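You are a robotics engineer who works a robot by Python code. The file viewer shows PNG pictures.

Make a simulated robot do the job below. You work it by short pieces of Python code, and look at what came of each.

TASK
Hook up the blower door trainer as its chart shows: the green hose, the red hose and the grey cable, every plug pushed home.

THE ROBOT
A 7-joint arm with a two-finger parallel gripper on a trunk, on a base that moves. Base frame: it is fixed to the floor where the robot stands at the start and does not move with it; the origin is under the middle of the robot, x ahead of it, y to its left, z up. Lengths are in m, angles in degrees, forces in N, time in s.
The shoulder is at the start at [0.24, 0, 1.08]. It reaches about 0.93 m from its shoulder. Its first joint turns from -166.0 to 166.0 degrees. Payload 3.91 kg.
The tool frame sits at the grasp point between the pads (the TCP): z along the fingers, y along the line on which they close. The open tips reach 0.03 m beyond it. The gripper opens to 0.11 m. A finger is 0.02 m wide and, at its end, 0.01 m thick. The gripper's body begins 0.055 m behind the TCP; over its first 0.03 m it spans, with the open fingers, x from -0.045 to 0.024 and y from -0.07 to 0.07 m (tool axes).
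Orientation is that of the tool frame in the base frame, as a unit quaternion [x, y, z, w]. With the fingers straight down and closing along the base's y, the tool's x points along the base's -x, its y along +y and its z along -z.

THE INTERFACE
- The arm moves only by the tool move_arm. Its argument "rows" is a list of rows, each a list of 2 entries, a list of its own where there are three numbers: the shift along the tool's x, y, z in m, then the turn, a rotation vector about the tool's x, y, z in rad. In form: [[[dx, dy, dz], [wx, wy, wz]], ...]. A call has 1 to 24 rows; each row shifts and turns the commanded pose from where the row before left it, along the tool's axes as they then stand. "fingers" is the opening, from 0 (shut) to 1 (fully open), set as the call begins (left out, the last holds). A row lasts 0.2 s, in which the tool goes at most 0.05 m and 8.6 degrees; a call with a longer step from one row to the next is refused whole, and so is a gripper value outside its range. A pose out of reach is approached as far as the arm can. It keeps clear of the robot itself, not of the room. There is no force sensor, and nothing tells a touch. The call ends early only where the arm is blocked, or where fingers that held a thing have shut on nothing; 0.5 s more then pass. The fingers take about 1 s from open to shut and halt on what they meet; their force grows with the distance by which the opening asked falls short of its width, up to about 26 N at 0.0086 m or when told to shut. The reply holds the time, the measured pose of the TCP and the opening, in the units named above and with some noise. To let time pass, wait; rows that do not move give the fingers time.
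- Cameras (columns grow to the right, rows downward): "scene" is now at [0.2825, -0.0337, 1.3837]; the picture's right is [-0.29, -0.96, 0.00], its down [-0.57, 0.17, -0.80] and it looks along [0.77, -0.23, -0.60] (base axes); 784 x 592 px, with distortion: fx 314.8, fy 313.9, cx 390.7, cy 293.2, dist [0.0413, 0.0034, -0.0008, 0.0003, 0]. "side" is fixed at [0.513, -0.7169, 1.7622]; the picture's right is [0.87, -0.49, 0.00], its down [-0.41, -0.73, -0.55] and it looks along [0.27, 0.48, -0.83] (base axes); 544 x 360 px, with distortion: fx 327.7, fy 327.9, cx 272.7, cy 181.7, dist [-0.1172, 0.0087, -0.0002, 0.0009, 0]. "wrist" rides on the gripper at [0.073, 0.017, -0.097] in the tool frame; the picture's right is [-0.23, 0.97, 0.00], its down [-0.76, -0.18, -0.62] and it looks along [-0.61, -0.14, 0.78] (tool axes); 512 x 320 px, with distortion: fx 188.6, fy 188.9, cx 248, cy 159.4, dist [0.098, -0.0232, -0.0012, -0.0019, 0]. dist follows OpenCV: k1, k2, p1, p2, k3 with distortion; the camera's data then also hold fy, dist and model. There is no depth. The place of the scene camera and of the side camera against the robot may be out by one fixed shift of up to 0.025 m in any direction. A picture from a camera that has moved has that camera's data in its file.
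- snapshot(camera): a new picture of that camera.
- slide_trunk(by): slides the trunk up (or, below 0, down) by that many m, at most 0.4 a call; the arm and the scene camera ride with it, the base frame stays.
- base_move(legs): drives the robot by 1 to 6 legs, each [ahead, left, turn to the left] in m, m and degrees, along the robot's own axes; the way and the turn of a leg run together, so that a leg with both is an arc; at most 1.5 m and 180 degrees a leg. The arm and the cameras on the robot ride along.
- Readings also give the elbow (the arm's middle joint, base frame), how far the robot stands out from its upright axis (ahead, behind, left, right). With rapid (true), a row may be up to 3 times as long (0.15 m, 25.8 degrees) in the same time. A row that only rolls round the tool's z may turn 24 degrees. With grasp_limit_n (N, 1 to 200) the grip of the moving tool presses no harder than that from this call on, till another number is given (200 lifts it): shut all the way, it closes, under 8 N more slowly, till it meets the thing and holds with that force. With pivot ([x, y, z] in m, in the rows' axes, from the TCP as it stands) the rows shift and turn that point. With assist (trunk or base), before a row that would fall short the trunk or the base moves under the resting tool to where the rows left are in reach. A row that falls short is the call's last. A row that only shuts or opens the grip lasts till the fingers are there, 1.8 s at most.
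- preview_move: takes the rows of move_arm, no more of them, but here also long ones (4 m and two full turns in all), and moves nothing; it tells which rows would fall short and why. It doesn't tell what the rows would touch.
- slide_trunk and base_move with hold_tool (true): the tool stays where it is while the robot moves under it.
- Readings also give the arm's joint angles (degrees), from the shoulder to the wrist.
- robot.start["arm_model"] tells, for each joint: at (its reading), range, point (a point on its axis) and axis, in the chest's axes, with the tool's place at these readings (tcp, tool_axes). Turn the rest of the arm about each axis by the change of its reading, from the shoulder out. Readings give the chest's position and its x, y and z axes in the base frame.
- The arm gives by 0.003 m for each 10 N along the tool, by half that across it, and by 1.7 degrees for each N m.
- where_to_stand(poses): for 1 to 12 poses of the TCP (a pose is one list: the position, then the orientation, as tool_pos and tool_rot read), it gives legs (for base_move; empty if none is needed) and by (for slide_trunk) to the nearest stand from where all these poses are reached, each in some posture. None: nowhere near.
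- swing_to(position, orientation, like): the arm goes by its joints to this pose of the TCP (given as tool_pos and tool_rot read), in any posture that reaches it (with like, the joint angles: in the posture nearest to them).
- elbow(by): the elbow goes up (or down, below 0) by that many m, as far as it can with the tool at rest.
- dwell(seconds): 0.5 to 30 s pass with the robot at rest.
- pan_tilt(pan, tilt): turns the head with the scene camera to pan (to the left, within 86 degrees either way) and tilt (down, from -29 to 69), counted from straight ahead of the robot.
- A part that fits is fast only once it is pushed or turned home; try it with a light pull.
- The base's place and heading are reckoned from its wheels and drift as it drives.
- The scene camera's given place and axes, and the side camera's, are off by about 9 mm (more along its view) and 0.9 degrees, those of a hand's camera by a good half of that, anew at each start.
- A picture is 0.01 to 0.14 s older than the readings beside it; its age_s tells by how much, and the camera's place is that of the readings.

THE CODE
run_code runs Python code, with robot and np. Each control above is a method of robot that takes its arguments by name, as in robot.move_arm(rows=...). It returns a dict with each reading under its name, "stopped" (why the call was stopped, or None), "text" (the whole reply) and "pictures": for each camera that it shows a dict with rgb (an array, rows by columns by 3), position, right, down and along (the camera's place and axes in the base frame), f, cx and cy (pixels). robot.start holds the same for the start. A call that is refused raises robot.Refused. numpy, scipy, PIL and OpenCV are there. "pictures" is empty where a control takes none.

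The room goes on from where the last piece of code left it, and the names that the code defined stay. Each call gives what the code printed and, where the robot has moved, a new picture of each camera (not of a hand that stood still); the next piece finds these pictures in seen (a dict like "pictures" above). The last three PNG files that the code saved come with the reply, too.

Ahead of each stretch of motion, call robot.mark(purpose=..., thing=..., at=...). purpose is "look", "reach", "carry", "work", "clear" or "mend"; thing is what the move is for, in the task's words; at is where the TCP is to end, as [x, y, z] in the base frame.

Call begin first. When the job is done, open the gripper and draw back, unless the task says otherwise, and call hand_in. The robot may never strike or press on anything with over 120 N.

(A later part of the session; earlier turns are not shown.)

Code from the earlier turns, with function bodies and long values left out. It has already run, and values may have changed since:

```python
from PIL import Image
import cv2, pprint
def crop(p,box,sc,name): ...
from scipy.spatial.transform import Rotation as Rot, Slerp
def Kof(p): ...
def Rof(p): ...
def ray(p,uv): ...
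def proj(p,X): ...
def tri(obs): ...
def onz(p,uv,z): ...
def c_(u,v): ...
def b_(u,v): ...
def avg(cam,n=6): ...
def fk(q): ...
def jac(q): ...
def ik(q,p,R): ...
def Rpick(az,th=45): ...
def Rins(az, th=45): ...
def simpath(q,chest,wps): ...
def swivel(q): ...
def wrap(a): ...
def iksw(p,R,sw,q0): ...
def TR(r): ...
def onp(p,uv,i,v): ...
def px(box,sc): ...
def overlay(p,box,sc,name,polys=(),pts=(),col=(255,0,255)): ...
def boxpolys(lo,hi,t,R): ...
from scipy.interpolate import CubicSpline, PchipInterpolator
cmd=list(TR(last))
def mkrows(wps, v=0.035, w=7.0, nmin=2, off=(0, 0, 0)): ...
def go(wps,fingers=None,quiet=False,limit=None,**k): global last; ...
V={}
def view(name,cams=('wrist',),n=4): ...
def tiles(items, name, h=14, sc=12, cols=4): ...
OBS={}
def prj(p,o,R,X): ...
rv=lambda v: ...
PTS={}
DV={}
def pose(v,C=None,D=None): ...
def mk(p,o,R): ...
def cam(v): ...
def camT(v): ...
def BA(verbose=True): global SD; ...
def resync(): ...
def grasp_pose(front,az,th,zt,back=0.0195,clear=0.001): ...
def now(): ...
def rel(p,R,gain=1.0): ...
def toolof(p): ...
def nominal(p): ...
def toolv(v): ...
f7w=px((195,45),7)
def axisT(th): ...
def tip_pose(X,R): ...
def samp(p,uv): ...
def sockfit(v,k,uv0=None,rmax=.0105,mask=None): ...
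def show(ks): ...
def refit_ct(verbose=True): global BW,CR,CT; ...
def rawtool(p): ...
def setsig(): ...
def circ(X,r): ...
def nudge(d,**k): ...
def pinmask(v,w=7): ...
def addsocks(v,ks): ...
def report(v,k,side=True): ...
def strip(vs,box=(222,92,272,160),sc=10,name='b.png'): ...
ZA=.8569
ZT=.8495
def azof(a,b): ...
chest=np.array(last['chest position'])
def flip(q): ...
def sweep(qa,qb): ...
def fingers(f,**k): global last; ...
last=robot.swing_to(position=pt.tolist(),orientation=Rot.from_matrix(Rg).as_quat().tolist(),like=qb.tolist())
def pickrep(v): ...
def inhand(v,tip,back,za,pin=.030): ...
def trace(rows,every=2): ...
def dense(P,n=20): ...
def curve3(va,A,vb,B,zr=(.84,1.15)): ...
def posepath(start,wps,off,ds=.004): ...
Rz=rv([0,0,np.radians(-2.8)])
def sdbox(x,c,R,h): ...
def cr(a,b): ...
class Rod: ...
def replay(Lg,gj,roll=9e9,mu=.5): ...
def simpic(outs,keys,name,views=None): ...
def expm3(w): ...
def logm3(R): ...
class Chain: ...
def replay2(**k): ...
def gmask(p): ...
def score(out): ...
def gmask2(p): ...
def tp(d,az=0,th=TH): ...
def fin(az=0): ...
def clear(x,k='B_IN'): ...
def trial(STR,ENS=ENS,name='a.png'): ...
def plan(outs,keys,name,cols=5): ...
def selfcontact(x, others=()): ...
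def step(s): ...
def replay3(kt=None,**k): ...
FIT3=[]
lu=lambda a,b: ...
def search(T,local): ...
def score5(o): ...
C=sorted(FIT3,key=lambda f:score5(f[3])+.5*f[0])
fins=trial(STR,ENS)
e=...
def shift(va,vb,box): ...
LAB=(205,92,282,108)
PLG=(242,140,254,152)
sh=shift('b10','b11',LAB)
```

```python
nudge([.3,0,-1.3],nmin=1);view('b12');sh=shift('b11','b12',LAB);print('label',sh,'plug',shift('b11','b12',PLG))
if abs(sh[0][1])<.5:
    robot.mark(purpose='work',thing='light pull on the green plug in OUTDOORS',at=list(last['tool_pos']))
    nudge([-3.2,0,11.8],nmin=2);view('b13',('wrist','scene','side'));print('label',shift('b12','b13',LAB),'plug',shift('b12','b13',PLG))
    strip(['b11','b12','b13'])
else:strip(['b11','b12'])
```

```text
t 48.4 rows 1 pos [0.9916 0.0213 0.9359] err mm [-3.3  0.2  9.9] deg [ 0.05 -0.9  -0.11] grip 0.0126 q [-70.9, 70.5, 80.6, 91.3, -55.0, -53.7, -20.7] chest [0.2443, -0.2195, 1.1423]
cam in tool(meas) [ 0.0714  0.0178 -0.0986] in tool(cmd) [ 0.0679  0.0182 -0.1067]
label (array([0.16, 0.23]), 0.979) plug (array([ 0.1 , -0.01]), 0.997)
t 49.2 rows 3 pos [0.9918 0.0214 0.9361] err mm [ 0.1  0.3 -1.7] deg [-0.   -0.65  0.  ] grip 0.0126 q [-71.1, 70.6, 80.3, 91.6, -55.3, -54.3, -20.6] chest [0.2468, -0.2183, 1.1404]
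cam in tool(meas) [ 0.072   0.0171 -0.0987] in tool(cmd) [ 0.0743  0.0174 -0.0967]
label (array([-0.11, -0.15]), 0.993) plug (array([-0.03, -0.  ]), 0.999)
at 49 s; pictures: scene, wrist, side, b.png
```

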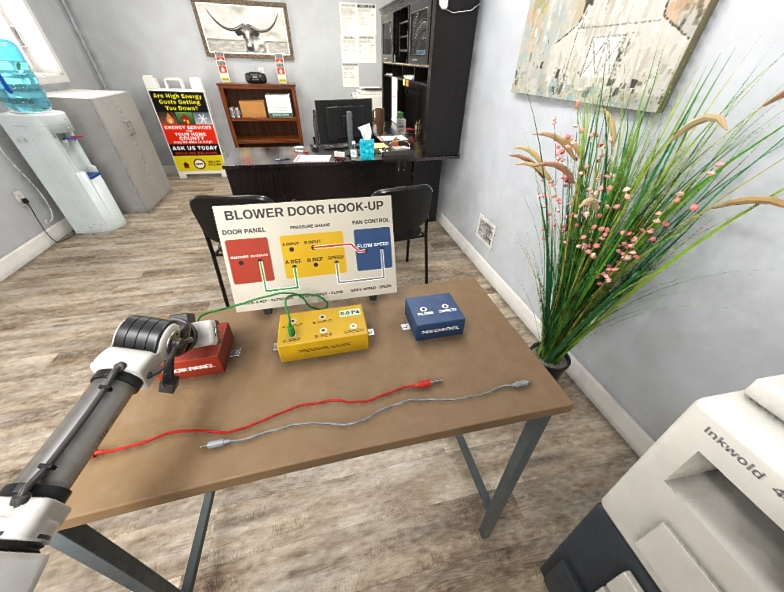

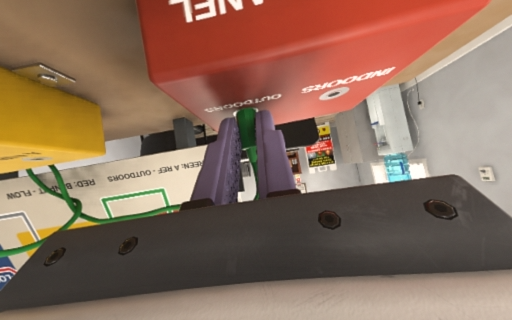

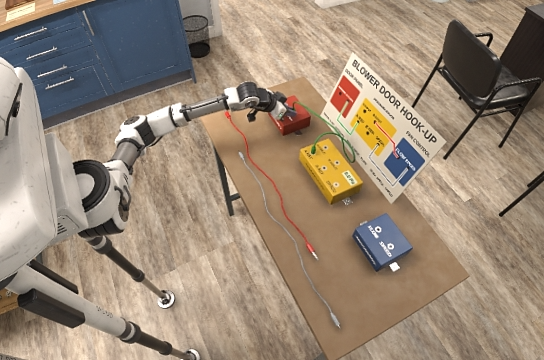

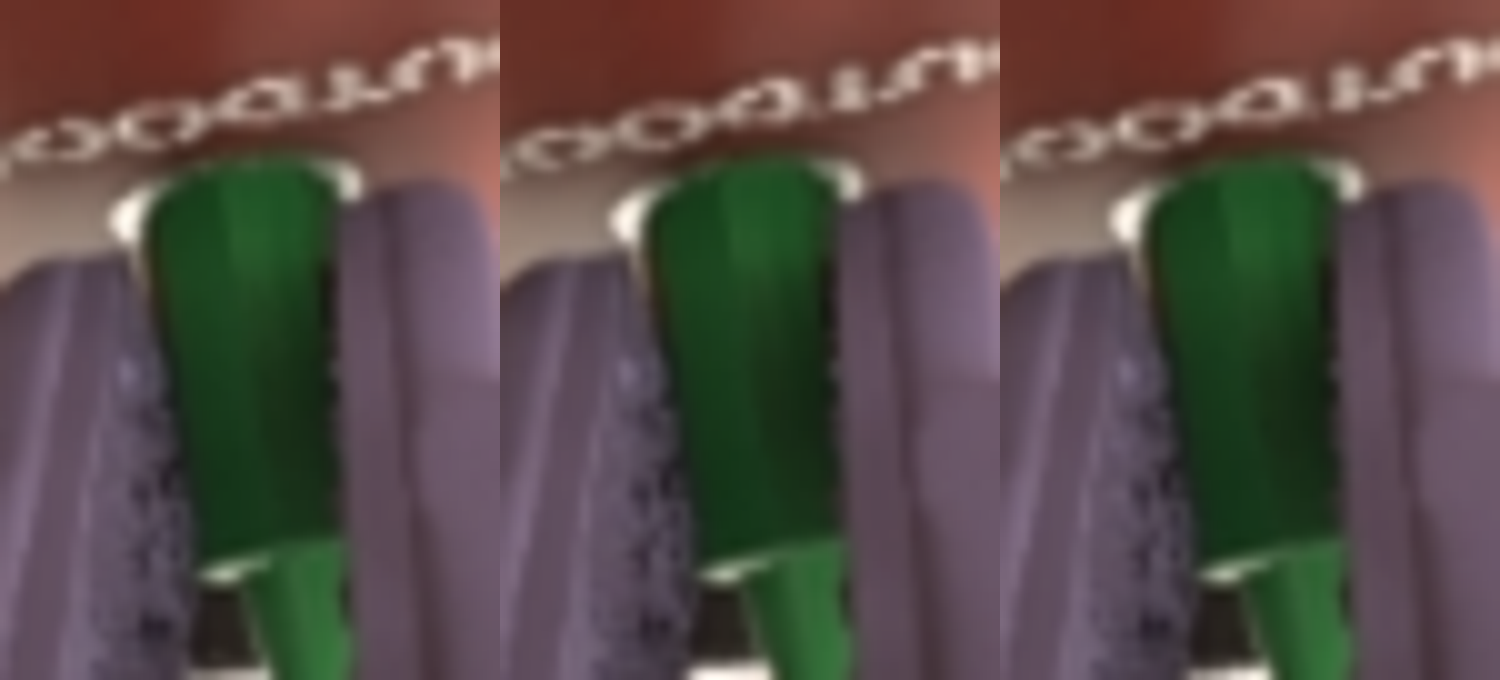

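```python
p=V['b1_scene'];a=p['rgb'].astype(float);c=cam('b1_scene');RP=[]
for u in range(116,410,14):
    w=np.clip(a[376:470,u,0]-a[376:470,u,1]-70,0,None);RP.append(onz(c,(u,376+(w*np.arange(94)).sum()/w.sum()),.853))
RP=[[.8199,.204,.8568],[.8184,.178,.8568]]+RP+[[.797,-.42,.8568],[.7963,-.446,.8568]]
print(np.array(RP).round(3).tolist())
PAR=[C[0][1],C[3][1],FIT3[0][1],C[4][1]]
def mkchain(P,k):
    k=dict(k);kt=k.pop('kt',1);r=Chain(P,**k);r.Mf=r.Mf*np.array([1,1,kt]);return r
HPn={'tip':np.array([.0303,0,.0585]),'f':np.array([.0303,0,.0585])-.03*axisT(43)}
def simcarry(r,i,k,vias,az):
    f=r.x[-i].copy();d=r.x[0]-r.x[1] if i==0 else r.x[-1]-r.x[-2];a0=np.degrees(np.arctan2(d[1],d[0]));R=Rpick(a0,43);t=f-R@HPn['f']
    r.grab(i,t,R,HPn['f'],axisT(43));T=lambda X,a:(np.array(X)-Rins(a,43)@HPn['tip'],Rins(a,43))
    w=[(t+[0,0,.045],R)]+[T(v[:3],v[3]) for v in vias]+[T(PTS[k]+[0,0,.03],az),T(PTS[k]+[0,0,-.03],az)]
    hit=0
    for tt,RR in posepath((t,R),w,HPn['tip'],.006):
        r.sethand(tt,RR)
        for _ in range(4):r.step()
        hit+=r.handhit
    for _ in range(20):r.step()
    r.release()
    for _ in range(20):r.step()
    return (f.round(3).tolist(),round(a0),hit)
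def trial2(P,opts,pars=PAR,name='a.png',others=()):
    outs=[{} for _ in pars];keys=[]
    for n,seq in opts.items():
        keys+=[n+'/%d'%j for j in range(len(seq))]
        for k,o in zip(pars,outs):
            r=mkchain(P,k);r.others=others;info=[]
            for j,q in enumerate(seq):info.append(simcarry(r,*q));o[n+'/%d'%j]=r.x.copy()
            print(n,info,{q:round(clear(r.x,q),3) for q in('SPEED','FSPEED')})
    plan(outs,keys,name,4);return outs
outs=trial2(RP,{'Lfirst':[(0,'B_IN',[(.88,-.2,.97,10)],20),(1,'FLOW',[],0)],
'Lfirst_b':[(0,'B_IN',[(.86,-.05,1.0,-20),(.93,-.25,1.0,15)],20),(1,'FLOW',[],0)],
'Rfirst':[(1,'FLOW',[],0),(0,'B_IN',[(.90,-.22,.97,10)],20)],
'Rfirst_b':[(1,'FLOW',[],20),(0,'B_IN',[(.86,-.10,1.02,-20),(.93,-.25,1.0,15)],20)]})
```

```text
[[0.82, 0.204, 0.857], [0.818, 0.178, 0.857], [0.819, 0.148, 0.853], [0.819, 0.128, 0.853], [0.821, 0.107, 0.853], [0.835, 0.089, 0.853], [0.88, 0.077, 0.853], [0.836, 0.044, 0.853], [0.816, 0.016, 0.853], [0.805, -0.009, 0.853], [0.798, -0.034, 0.853], [0.798, -0.059, 0.853], [0.803, -0.083, 0.853], [0.808, -0.109, 0.853], [0.813, -0.135, 0.853], [0.819, -0.163, 0.853], [0.816, -0.191, 0.853], [0.815, -0.22, 0.853], [0.808, -0.248, 0.853], [0.797, -0.276, 0.853], [0.792, -0.305, 0.853], [0.798, -0.336, 0.853], [0.802, -0.369, 0.853], [0.797, -0.42, 0.857], [0.796, -0.446, 0.857]]
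Lfirst [([0.82, 0.204, 0.857], 88, 0), ([0.766, -0.461, 0.855], -114, 0)] {'SPEED': np.float64(0.005), 'FSPEED': np.float64(0.06)}
Lfirst [([0.82, 0.204, 0.857], 88, 2), ([0.784, -0.454, 0.856], -102, 0)] {'SPEED': np.float64(0.018), 'FSPEED': np.float64(0.06)}
Lfirst [([0.82, 0.204, 0.857], 88, 0), ([0.799, -0.469, 0.856], -87, 0)] {'SPEED': np.float64(0.014), 'FSPEED': np.float64(0.058)}
Lfirst [([0.82, 0.204, 0.857], 88, 13), ([0.759, -0.467, 0.855], -116, 0)] {'SPEED': np.float64(0.022), 'FSPEED': np.float64(0.06)}
Lfirst_b [([0.82, 0.204, 0.857], 88, 0), ([0.783, -0.452, 0.856], -119, 0)] {'SPEED': np.float64(0.027), 'FSPEED': np.float64(0.06)}
Lfirst_b [([0.82, 0.204, 0.857], 88, 6), ([0.783, -0.448, 0.855], -112, 0)] {'SPEED': np.float64(0.024), 'FSPEED': np.float64(0.06)}
Lfirst_b [([0.82, 0.204, 0.857], 88, 0), ([0.794, -0.467, 0.855], -93, 0)] {'SPEED': np.float64(0.013), 'FSPEED': np.float64(0.059)}
Lfirst_b [([0.82, 0.204, 0.857], 88, 10), ([0.791, -0.447, 0.855], -118, 0)] {'SPEED': np.float64(0.029), 'FSPEED': np.float64(0.059)}
Rfirst [([0.797, -0.448, 0.857], -93, 0), ([0.852, 0.06, 0.855], 104, 0)] {'SPEED': np.float64(0.086), 'FSPEED': np.float64(0.06)}
Rfirst [([0.797, -0.448, 0.857], -93, 0), ([0.849, 0.065, 0.856], 103, 0)] {'SPEED': np.float64(0.085), 'FSPEED': np.float64(0.06)}
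Rfirst [([0.797, -0.448, 0.857], -93, 0), ([0.835, 0.124, 0.855], 113, 1)] {'SPEED': np.float64(0.009), 'FSPEED': np.float64(0.059)}
Rfirst [([0.797, -0.448, 0.857], -93, 0), ([0.856, 0.058, 0.855], 107, 0)] {'SPEED': np.float64(0.061), 'FSPEED': np.float64(0.058)}
Rfirst_b [([0.797, -0.448, 0.857], -93, 0), ([0.848, 0.064, 0.856], 106, 0)] {'SPEED': np.float64(0.085), 'FSPEED': np.float64(0.06)}
Rfirst_b [([0.797, -0.448, 0.857], -93, 0), ([0.849, 0.066, 0.856], 104, 0)] {'SPEED': np.float64(0.085), 'FSPEED': np.float64(0.06)}
Rfirst_b [([0.797, -0.448, 0.857], -93, 0), ([0.833, 0.126, 0.856], 113, 0)] {'SPEED': np.float64(0.087), 'FSPEED': np.float64(0.06)}
Rfirst_b [([0.797, -0.448, 0.857], -93, 0), ([0.854, 0.06, 0.855], 107, 0)] {'SPEED': np.float64(0.071), 'FSPEED': np.float64(0.059)}
at 49 s; pictures: a.png
```

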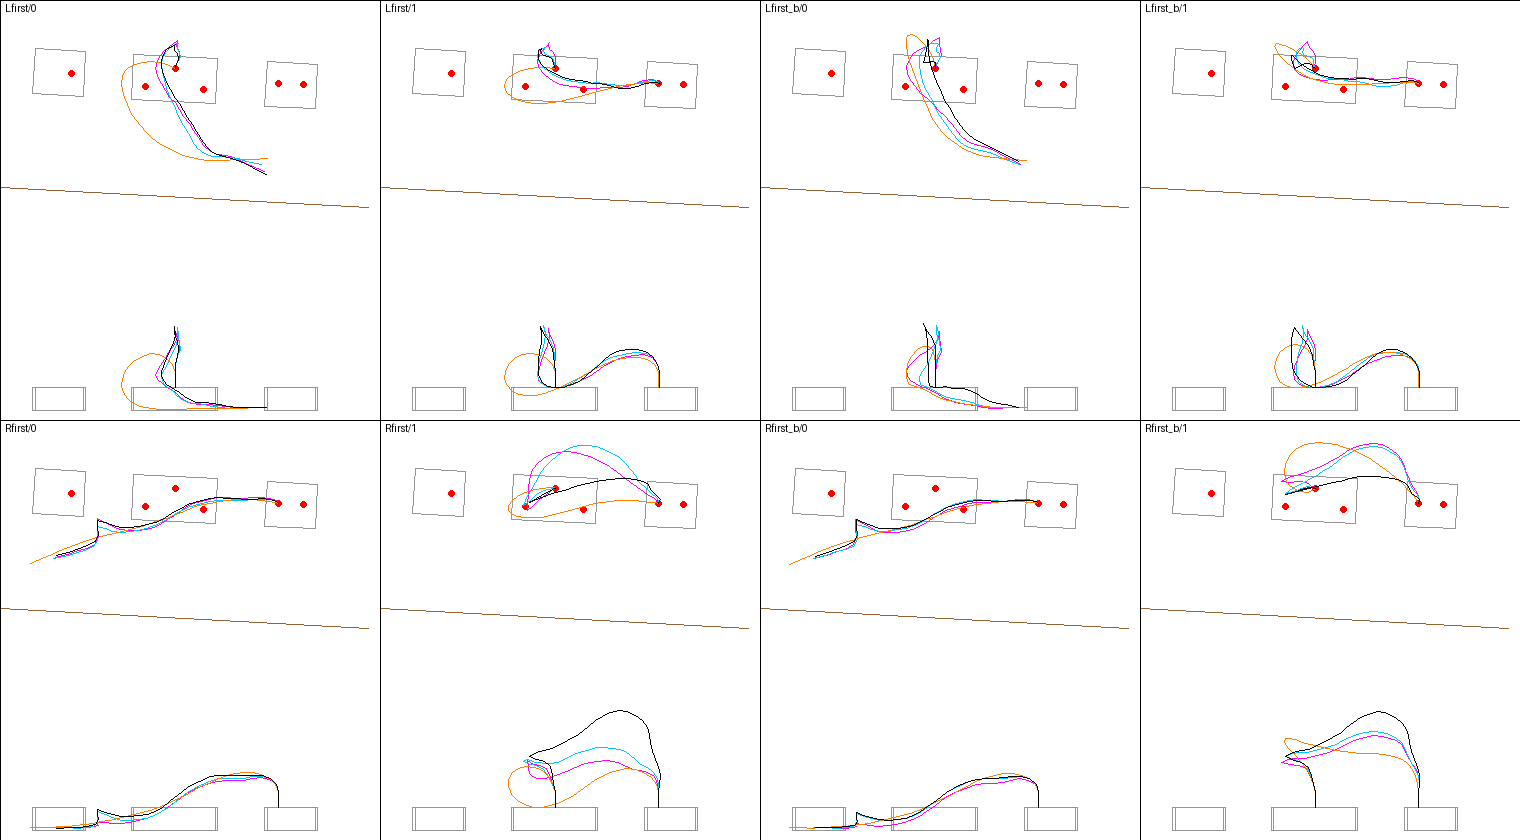

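```python
RP=[]
for u in range(116,410,14):
    v0=376 if u>260 else 395
    w=np.clip(a[v0:470,u,0]-a[v0:470,u,1]-70,0,None);RP.append(onz(c,(u,v0+(w*np.arange(470-v0)).sum()/w.sum()),.853))
RP=[[.8199,.204,.8568],[.8184,.178,.8568]]+RP+[[.797,-.42,.8568],[.7963,-.446,.8568]]
GREEN=fins['highleft'][0].x
outs=trial2(RP,{'L_back':[(0,'B_IN',[(.93,-.08,1.08,-40),(1.02,-.22,1.05,-10)],10),(1,'FLOW',[],0)],
'R_b':[(1,'FLOW',[],20),(0,'B_IN',[(.86,-.10,1.02,-20),(.93,-.25,1.0,15)],20)],
'R_c':[(1,'FLOW',[],0),(0,'B_IN',[(.88,-.10,1.03,0),(.95,-.24,1.02,20)],20)],
'R_d':[(1,'FLOW',[],0),(0,'B_IN',[(.90,-.12,1.07,10),(.99,-.235,1.04,20)],20)],
},others=(GREEN,))
```

```text
L_back [([0.82, 0.204, 0.857], 88, 0), ([0.788, -0.442, 0.856], -135, 0)] {'SPEED': np.float64(0.076), 'FSPEED': np.float64(0.059)}
L_back [([0.82, 0.204, 0.857], 88, 0), ([0.786, -0.439, 0.856], -137, 0)] {'SPEED': np.float64(0.086), 'FSPEED': np.float64(0.06)}
L_back [([0.82, 0.204, 0.857], 88, 0), ([0.788, -0.445, 0.857], -175, 0)] {'SPEED': np.float64(0.086), 'FSPEED': np.float64(0.06)}
L_back [([0.82, 0.204, 0.857], 88, 0), ([0.79, -0.428, 0.858], -179, 0)] {'SPEED': np.float64(0.086), 'FSPEED': np.float64(0.057)}
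R_b [([0.796, -0.447, 0.857], -93, 0), ([0.852, 0.051, 0.855], 113, 0)] {'SPEED': np.float64(0.085), 'FSPEED': np.float64(0.06)}
R_b [([0.796, -0.447, 0.857], -93, 0), ([0.849, 0.045, 0.855], 113, 0)] {'SPEED': np.float64(0.086), 'FSPEED': np.float64(0.06)}
R_b [([0.796, -0.447, 0.857], -93, 0), ([0.852, 0.058, 0.856], 108, 0)] {'SPEED': np.float64(0.087), 'FSPEED': np.float64(0.06)}
R_b [([0.796, -0.447, 0.857], -93, 0), ([0.856, 0.047, 0.854], 116, 0)] {'SPEED': np.float64(0.086), 'FSPEED': np.float64(0.06)}
R_c [([0.796, -0.447, 0.857], -93, 0), ([0.855, 0.047, 0.855], 113, 0)] {'SPEED': np.float64(0.085), 'FSPEED': np.float64(0.059)}
R_c [([0.796, -0.447, 0.857], -93, 0), ([0.849, 0.045, 0.855], 111, 0)] {'SPEED': np.float64(0.086), 'FSPEED': np.float64(0.06)}
R_c [([0.796, -0.447, 0.857], -93, 0), ([0.854, 0.056, 0.855], 109, 0)] {'SPEED': np.float64(0.087), 'FSPEED': np.float64(0.06)}
R_c [([0.796, -0.447, 0.857], -93, 0), ([0.862, 0.042, 0.855], 115, 0)] {'SPEED': np.float64(0.086), 'FSPEED': np.float64(0.058)}
R_d [([0.796, -0.447, 0.857], -93, 0), ([0.855, 0.047, 0.855], 113, 0)] {'SPEED': np.float64(0.085), 'FSPEED': np.float64(0.059)}
R_d [([0.796, -0.447, 0.857], -93, 0), ([0.849, 0.045, 0.855], 111, 0)] {'SPEED': np.float64(0.086), 'FSPEED': np.float64(0.06)}
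R_d [([0.796, -0.447, 0.857], -93, 0), ([0.854, 0.056, 0.855], 109, 0)] {'SPEED': np.float64(0.087), 'FSPEED': np.float64(0.06)}
R_d [([0.796, -0.447, 0.857], -93, 0), ([0.862, 0.042, 0.855], 115, 0)] {'SPEED': np.float64(0.086), 'FSPEED': np.float64(0.059)}
at 49 s; pictures: a.png
```

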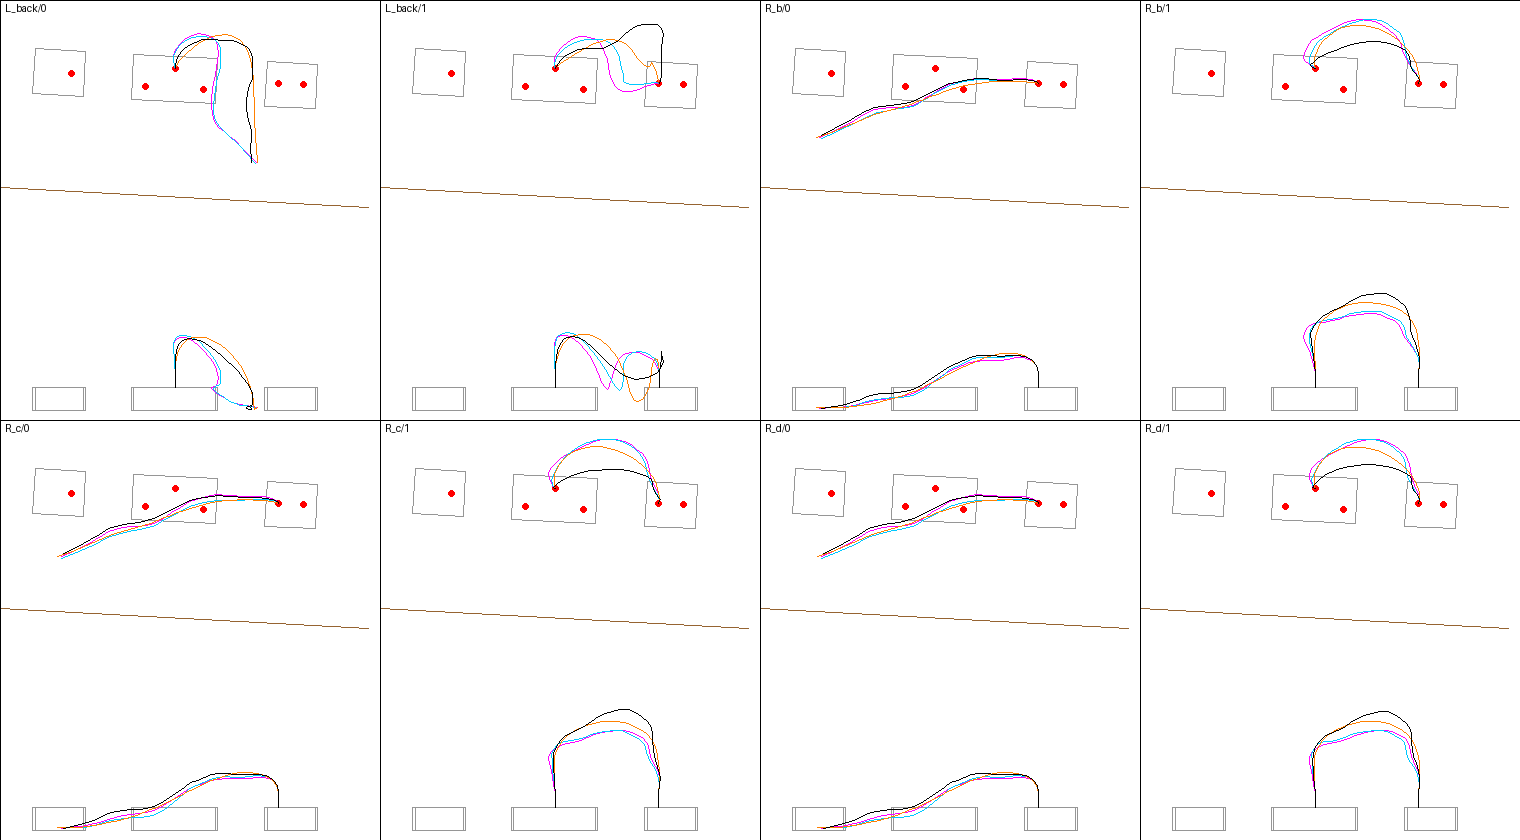

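```python
TH=43
pg,Rg=grasp_pose(PTS['rRtip'],-92,TH,ZT,back=.048)
w1=[(cmd[0]+[-.04,0,.04],cmd[1])];w2=[(np.array([.86,-.08,1.03]),Slerp([0,1],Rot.from_matrix([cmd[1],Rg]))(.25).as_matrix()),(pg+[0,0,.075],Rg)]
rows=mkrows(w1+w2);pv=robot.preview_move(rows=rows[:24])['text'];print(len(rows),pv);trace(rows,3)
if 'every row' in pv:
    robot.mark(purpose='clear',thing='green hose plug in OUTDOORS',at=w1[0][0].round(4).tolist())
    fingers(.3)
    robot.mark(purpose='reach',thing='red hose, right plug',at=pg.round(4).tolist())
    go(w1+w2)
    p=view('c1',('wrist','scene','side'))
    gt,gf,gb=PTS['rRtip'],PTS['rRf'],PTS['rRf'];pickrep('c1');crop(p,(0,0,512,240),3,'b.png');crop(V['c1_side'],(260,85,375,200),7,'c.png')
```

```text
19 every row is in reach
0 tip [0.999 0.021 0.892] cam [0.839 0.039 0.967] bodymin [0.921 0.091 0.974]
3 tip [ 0.913 -0.021  0.948] cam [ 0.763 -0.013  1.044] bodymin [0.837 0.05  1.031]
6 tip [ 0.854 -0.122  0.967] cam [ 0.728 -0.119  1.093] bodymin [ 0.781 -0.049  1.052]
9 tip [ 0.823 -0.213  0.971] cam [ 0.727 -0.205  1.121] bodymin [ 0.752 -0.138  1.055]
12 tip [ 0.802 -0.307  0.97 ] cam [ 0.738 -0.282  1.135] bodymin [ 0.76  -0.189  1.042]
15 tip [ 0.794 -0.4    0.958] cam [ 0.759 -0.35   1.125] bodymin [ 0.739 -0.279  1.014]
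18 tip [ 0.796 -0.476  0.932] cam [ 0.781 -0.401  1.093] bodymin [ 0.73  -0.357  0.978]
t 50.2 grip 0.0327 None
t 54.5 rows 19 pos [ 0.7988 -0.4128  0.9507] err mm [ 0.6  1.3 -3.6] deg [ 0.02 -0.32 -0.14] grip 0.0327 q [-45.9, 59.5, 73.8, 112.2, -89.1, -78.3, -146.9] chest [0.2452, -0.2201, 1.1406]
cam in tool(meas) [ 0.0741  0.0184 -0.0979] in tool(cmd) [ 0.0706  0.0185 -0.0961]
C1 [ 0.7982 -0.4261  0.9222] tool-goal [ 0.273   1.1704 71.7347]
at 54 s; pictures: scene, wrist, side, a.png, b.png, c.png
```

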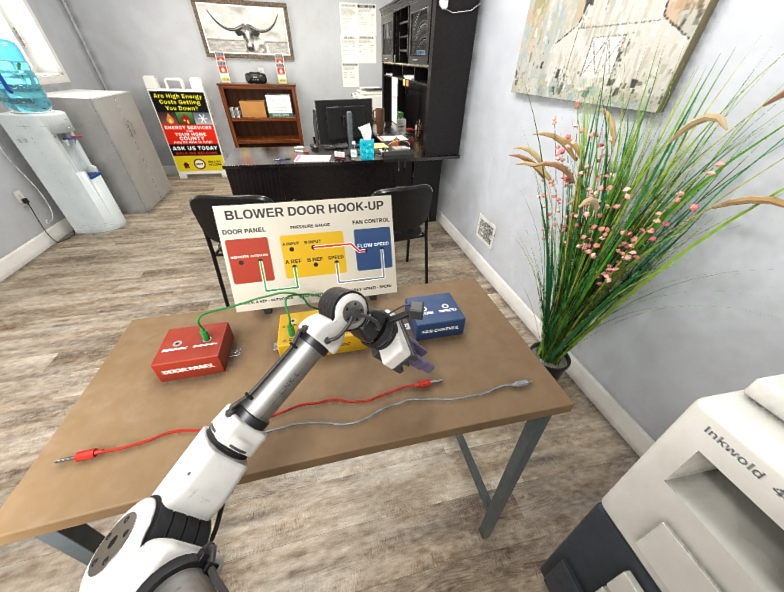

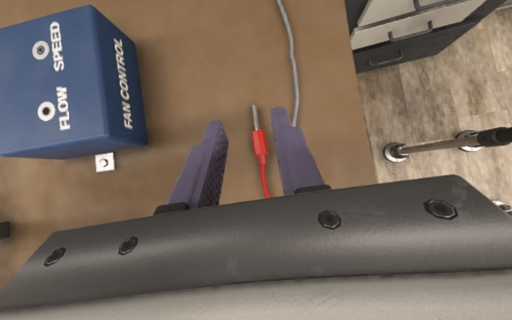

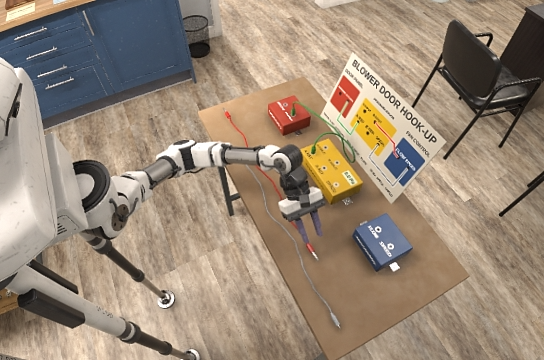

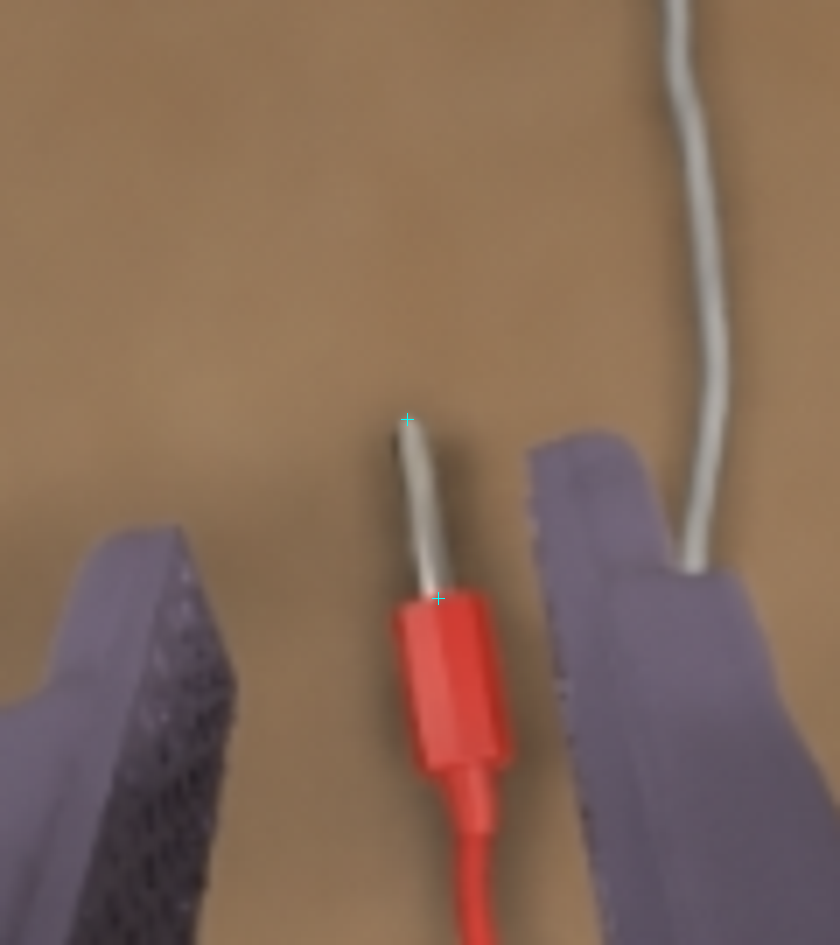

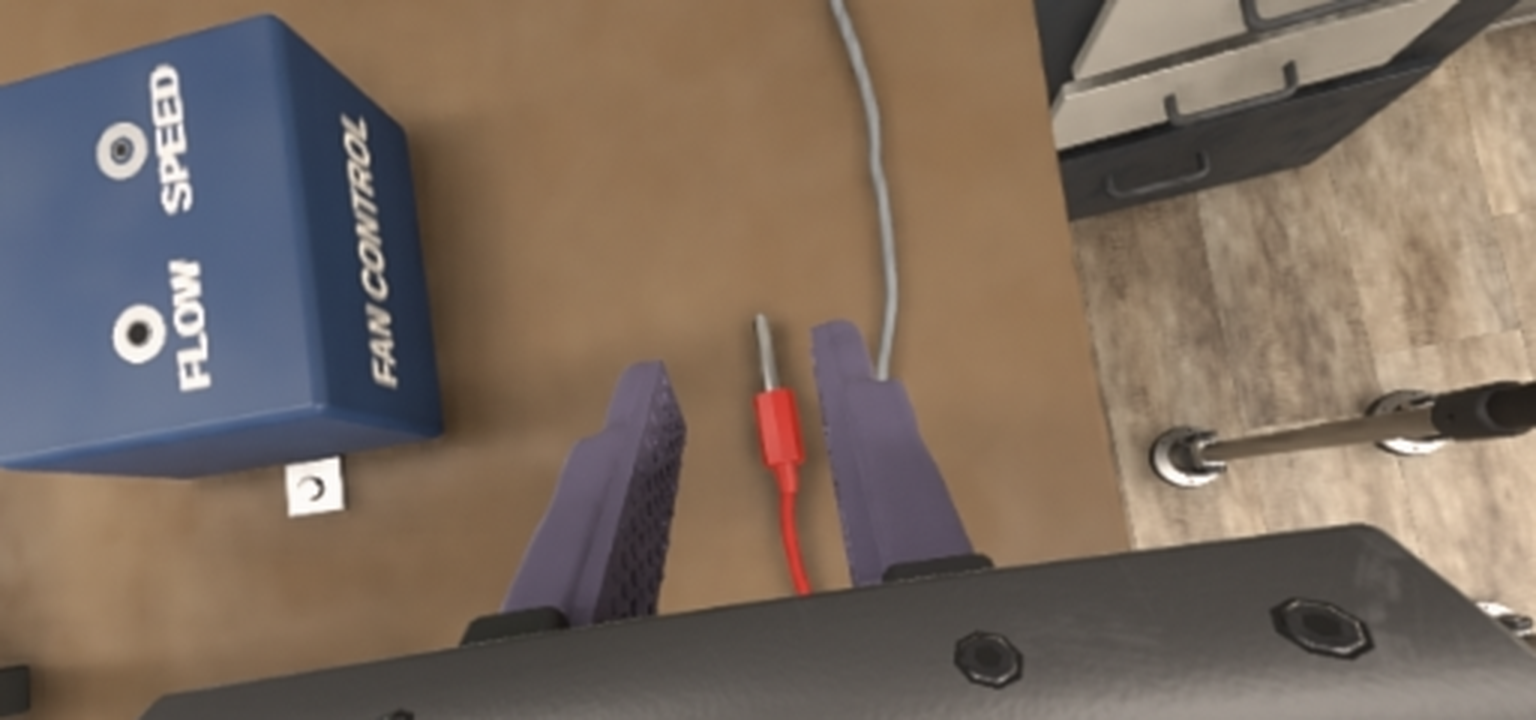

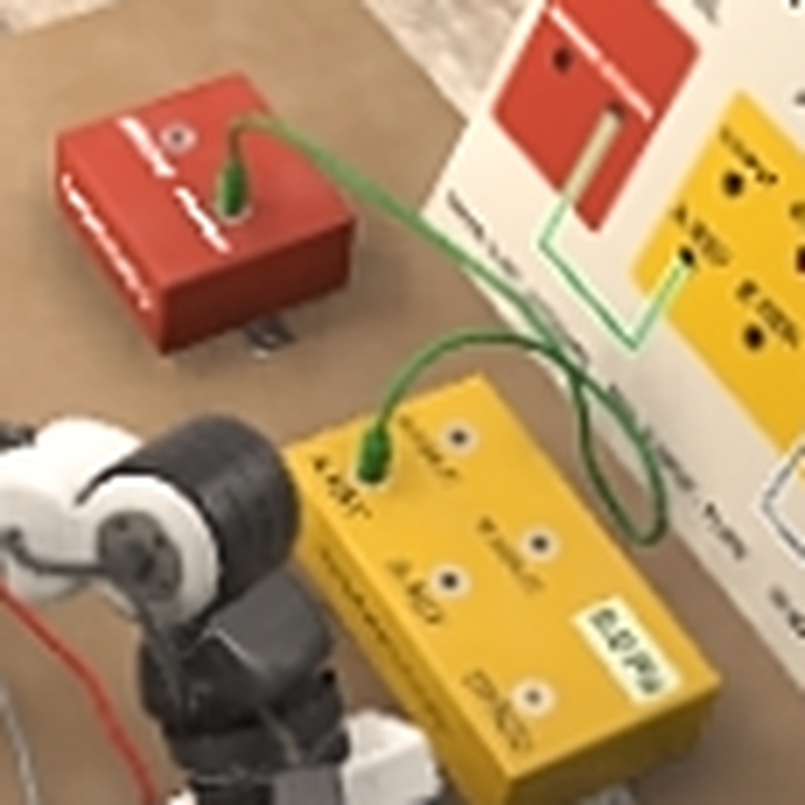

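```python
def armclear(q):
    P=fk(q)[2]+chest;pts=np.array([P[3]+(P[5]-P[3])*u for u in np.linspace(0,1,8)]+[P[1]+(P[3]-P[1])*u for u in np.linspace(0,1,8)])
    return round(float(sdbox(pts,np.array([.943,-.235,.83]),Rz,np.array([.245,.5,.02]))[0].min()),3)
print('now',swivel(last['joint angles']),last['elbow'],armclear(last['joint angles']))
for n,(pp,RR) in {'pick':(pg,Rg),'FLOW':tip_pose(PTS['FLOW']-[0,0,.03],Rins(0,43)),'FSP':tip_pose(PTS['FSPEED']-[0,0,.03],Rins(0,43)),'BIN':tip_pose(PTS['B_IN']-[0,0,.03],Rins(20,43))}.items():
    print(n,[armclear(iksw(pp-chest,RR,sw,[-30,70,70,100,110,70,60])[0]) for sw in(100,120,140,160)])
OBS['c1']={k:sockfit('c1',k) for k in('FLOW','FSPEED')};OBS['c1'].update({'rRtip':f7w(409,416),'rRf':f7w(440,600)});setsig();BA(False);show(['FLOW','FSPEED'])
c=cam('c1');gt,gf,gb=[onz(c,f7w(*uv),ZA) for uv in[(409,416),(441,603),(467,768)]];az=azof(gt,gb);print(gt,gf,gb,az)
pg,Rg=grasp_pose(gt,az,TH,ZT,back=.0485)
go([(pg+[0,0,.002],Rg)],v=.018)
p=view('c2',('wrist',));OBS['c2']={};pickrep('c2')
```

```text
now 123.87011259213259 [0.5915, -0.0164, 0.9644] 0.16
pick [0.179, 0.139, 0.104, 0.087]
FLOW [0.218, 0.144, 0.098, 0.091]
FSP [0.221, 0.151, 0.105, 0.098]
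BIN [0.219, 0.156, 0.11, 0.09]
FLOW [ 0.9866 -0.4977  0.9055] [0.7 0.4 0.6]
FSPEED [ 0.983  -0.5576  0.9055] [0.6 0.4 0.5]
[ 0.7961 -0.4759  0.8569] [ 0.7971 -0.4458  0.8569] [ 0.7983 -0.4196  0.8569] -92.22124527717482
t 56.0 rows 5 pos [ 0.7986 -0.4137  0.8796] err mm [ 0.1  0.6 -1.7] deg [-0.16 -0.23  0.31] grip 0.0327 q [-48.8, 53.4, 80.5, 109.5, -84.0, -75.0, -140.5] chest [0.2452, -0.2201, 1.1409]
cam in tool(meas) [ 0.0729  0.017  -0.0971] in tool(cmd) [ 0.0711  0.0175 -0.0963]
C1 [ 0.7986 -0.427   0.8505] tool-goal [ 0.3972  0.5257 -0.0598]
at 56 s; pictures: scene, wrist, side, a.png
```

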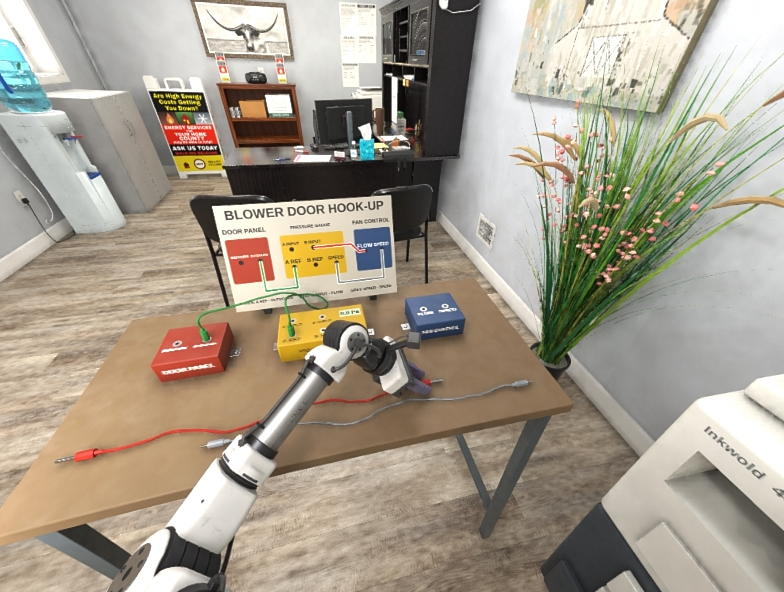

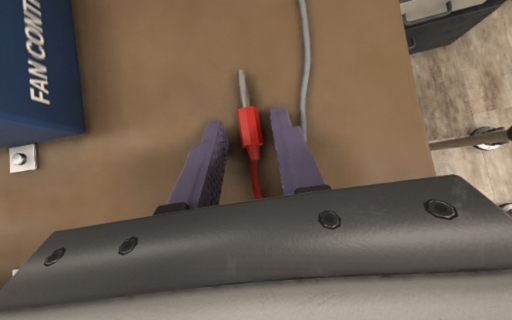

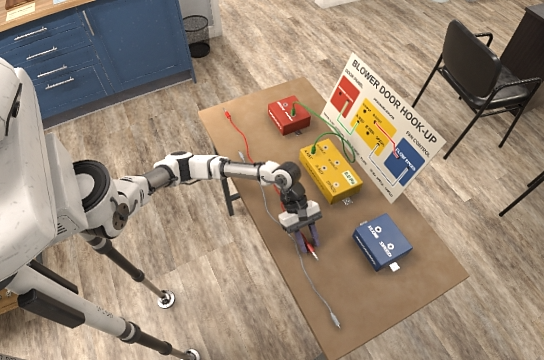

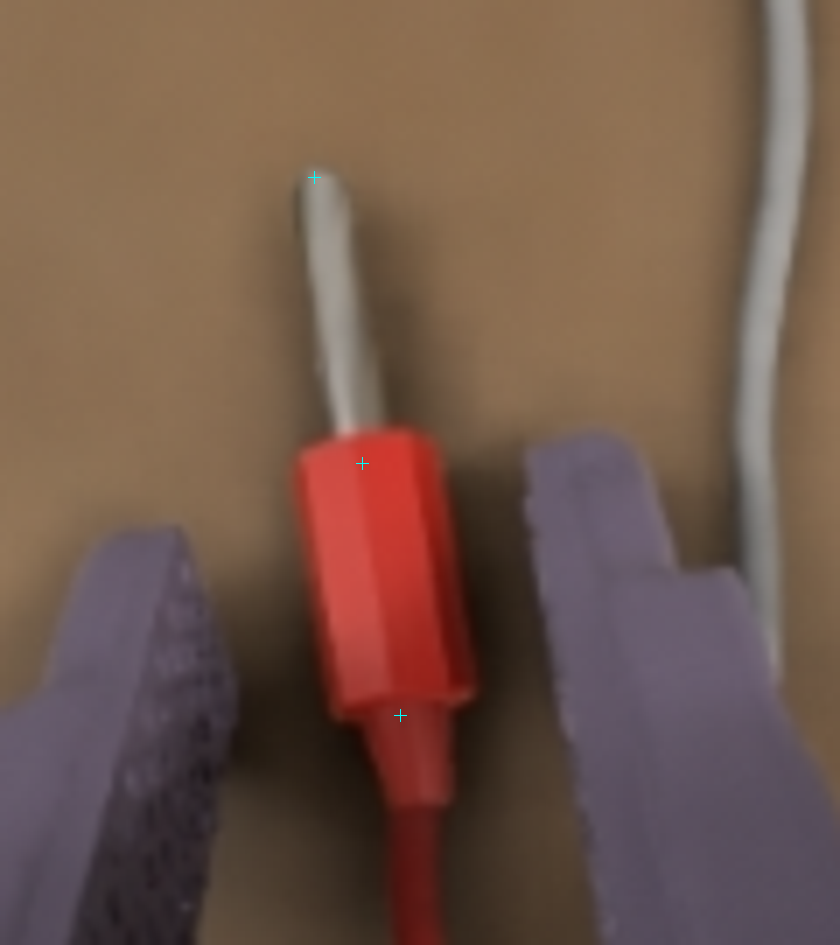

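```python
nudge([-.6,-1.0,-1.0],fingers=0,nmin=1)
p=view('c3',('wrist',));pickrep('c3');print(shift('c2','c3',(5,138,45,178)))
```

```text
t 56.7 rows 1 pos [ 0.7991 -0.4142  0.8784] err mm [ 1.2  1.1 -1.9] deg [-0.08 -0.18 -0.23] grip 0.0128 q [-48.5, 53.5, 80.4, 109.3, -84.2, -75.2, -140.2] chest [0.2452, -0.2201, 1.1408]
cam in tool(meas) [ 0.0737  0.0172 -0.0981] in tool(cmd) [ 0.0714  0.0164 -0.0976]
C1 [ 0.7989 -0.4274  0.8499] tool-goal [ 0.8011  0.0287 -0.6181]
(array([-0.47,  3.78]), 0.989)
at 57 s; pictures: scene, wrist, side, a.png
```

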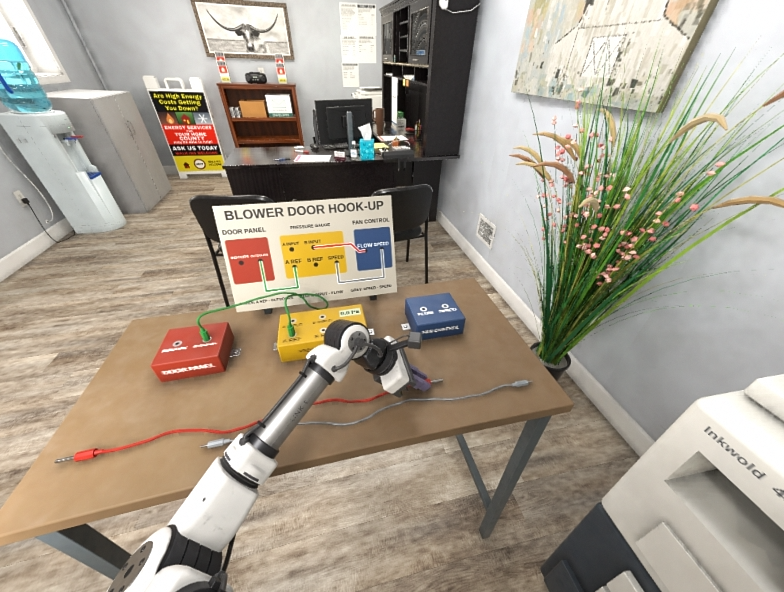

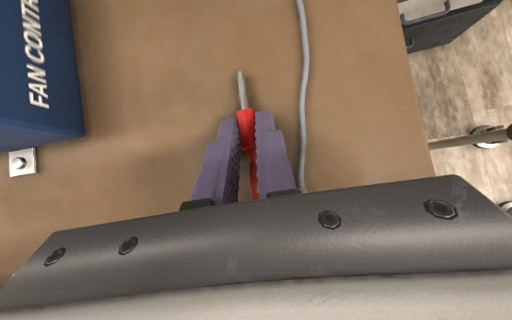

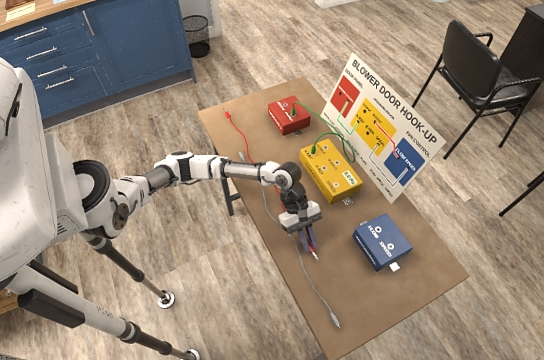

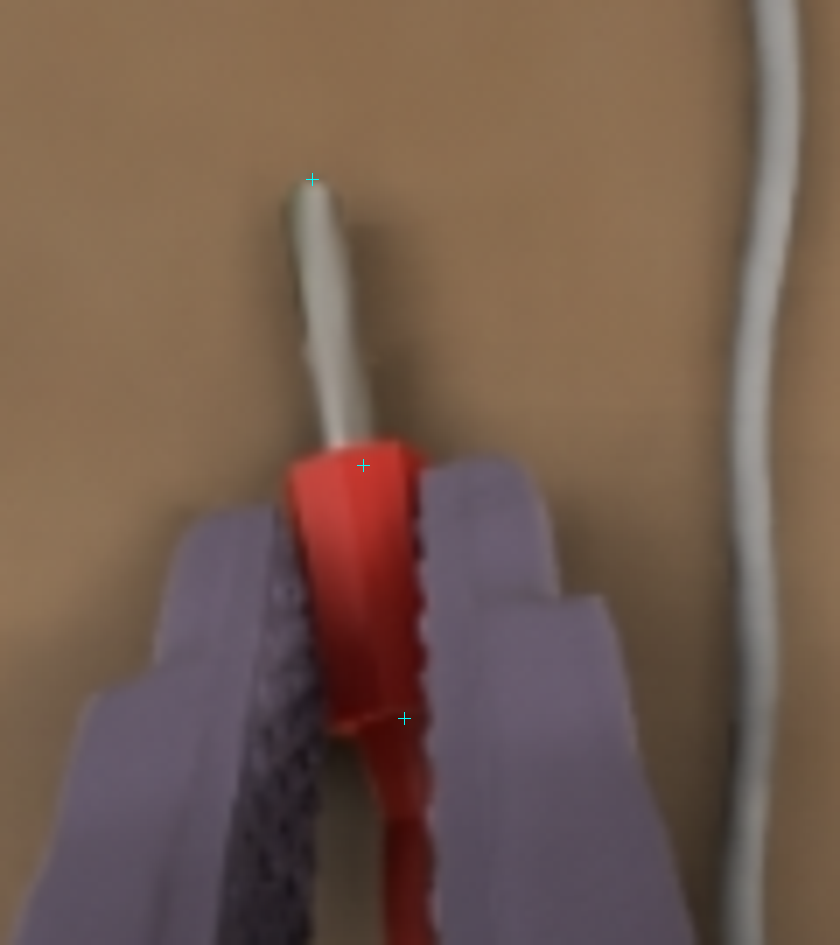

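```python
def mkrows(wps,v=0.035,w=7.0,nmin=2,off=(0,0,0)):
    off=np.array(off,float)
    Rs=[cmd[1]]+[x[1] for x in wps];Ps=[cmd[0]]+[np.array(x[0],float) for x in wps]
    Qs=[p+R@off for p,R in zip(Ps,Rs)]
    c=[max(np.linalg.norm(Ps[i+1]-Ps[i])/v,np.degrees(Rot.from_matrix(Rs[i].T@Rs[i+1]).magnitude())/w,1e-3) for i in range(len(wps))]
    T=np.r_[0,np.cumsum(c)];sp=PchipInterpolator(T,np.array(Qs));sl=Slerp(T,Rot.from_matrix(Rs))
    n=max(nmin,int(np.ceil(T[-1])))
    while True:
        wt=np.ones(n)
        if n>=3: wt[0]=.55;wt[-1]=.45
        if n>=8: wt[-3:]=[.75,.4,.15]
        u=np.clip(np.r_[0,np.cumsum(wt)]/wt.sum()*T[-1],0,T[-1]);RR=sl(u).as_matrix();PP=sp(u)-RR@off
        rows=[[(RR[i].T@(PP[i+1]-PP[i])).tolist(),Rot.from_matrix(RR[i].T@RR[i+1]).as_rotvec().tolist()] for i in range(n)]
        if max(np.linalg.norm(a) for a,b in rows)<.049 and max(np.linalg.norm(b) for a,b in rows)<np.radians(8.5):return rows
        n+=1
HP=inhand('c3',(311,180),(392,718),ZA)
X=PTS['FLOW'].copy()
wps=[(cmd[0]+[0.005,0.0,.045],cmd[1]),tp([-.03,.005,.04]),tp([0,0,.004])]
rows=mkrows(wps,off=HP['tip'],v=.03);trace(rows,3);pv=robot.preview_move(rows=rows)['text'];print(len(rows),pv)
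if 'every row' in pv:
    robot.mark(purpose='carry',thing='red hose plug to FLOW',at=wps[-1][0].round(4).tolist())
    go(wps,off=HP['tip'],v=.03)
    p=view('c4',('wrist','side','scene'))
    addsocks('c4',['FLOW','FSPEED']);BA(False);e=report('c4','FLOW')
```

```text
tip [0.0302 0.0005 0.058 ] back [-0.0108 -0.0004  0.0197] len 0.056051941953938256 theta 43.10237619613381 C2 margin 0.003863609686739161
0 tip [ 0.797 -0.477  0.88 ] cam [ 0.782 -0.402  1.04 ] bodymin [ 0.732 -0.358  0.925]
3 tip [ 0.811 -0.477  0.916] cam [ 0.78  -0.424  1.082] bodymin [ 0.757 -0.356  0.971]
6 tip [ 0.833 -0.479  0.929] cam [ 0.771 -0.453  1.093] bodymin [ 0.791 -0.361  0.999]
9 tip [ 0.86  -0.481  0.938] cam [ 0.766 -0.473  1.088] bodymin [ 0.79  -0.406  1.022]
12 tip [ 0.893 -0.485  0.943] cam [ 0.767 -0.483  1.069] bodymin [ 0.82  -0.413  1.027]
15 tip [ 0.931 -0.49   0.945] cam [ 0.781 -0.482  1.04 ] bodymin [ 0.855 -0.419  1.028]
18 tip [ 0.975 -0.496  0.927] cam [ 0.814 -0.478  1.001] bodymin [ 0.896 -0.426  1.008]
21 every row is in reach
t 61.3 rows 21 pos [ 0.9651 -0.5009  0.9696] err mm [ 0.4 -2.7 -1.5] deg [ 0.26 -0.03 -0.01] grip 0.0128 q [-14.7, 93.8, 97.8, 92.9, -45.9, -75.5, -87.2] chest [0.2472, -0.2185, 1.1403]
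cam in tool(meas) [ 0.0721  0.0183 -0.0981] in tool(cmd) [ 0.073   0.0156 -0.0968]
FLOW [ 0.9869 -0.498   0.9054] tip - socket [ 0.0166 -1.5738  2.788 ] front [-0.0542 -2.1015 32.7833] axis [ 0.0024  0.0176 -0.9998] tool-cmd [ 0.2299 -2.0007 -1.3814]
at 61 s; pictures: scene, wrist, side, a.png
```

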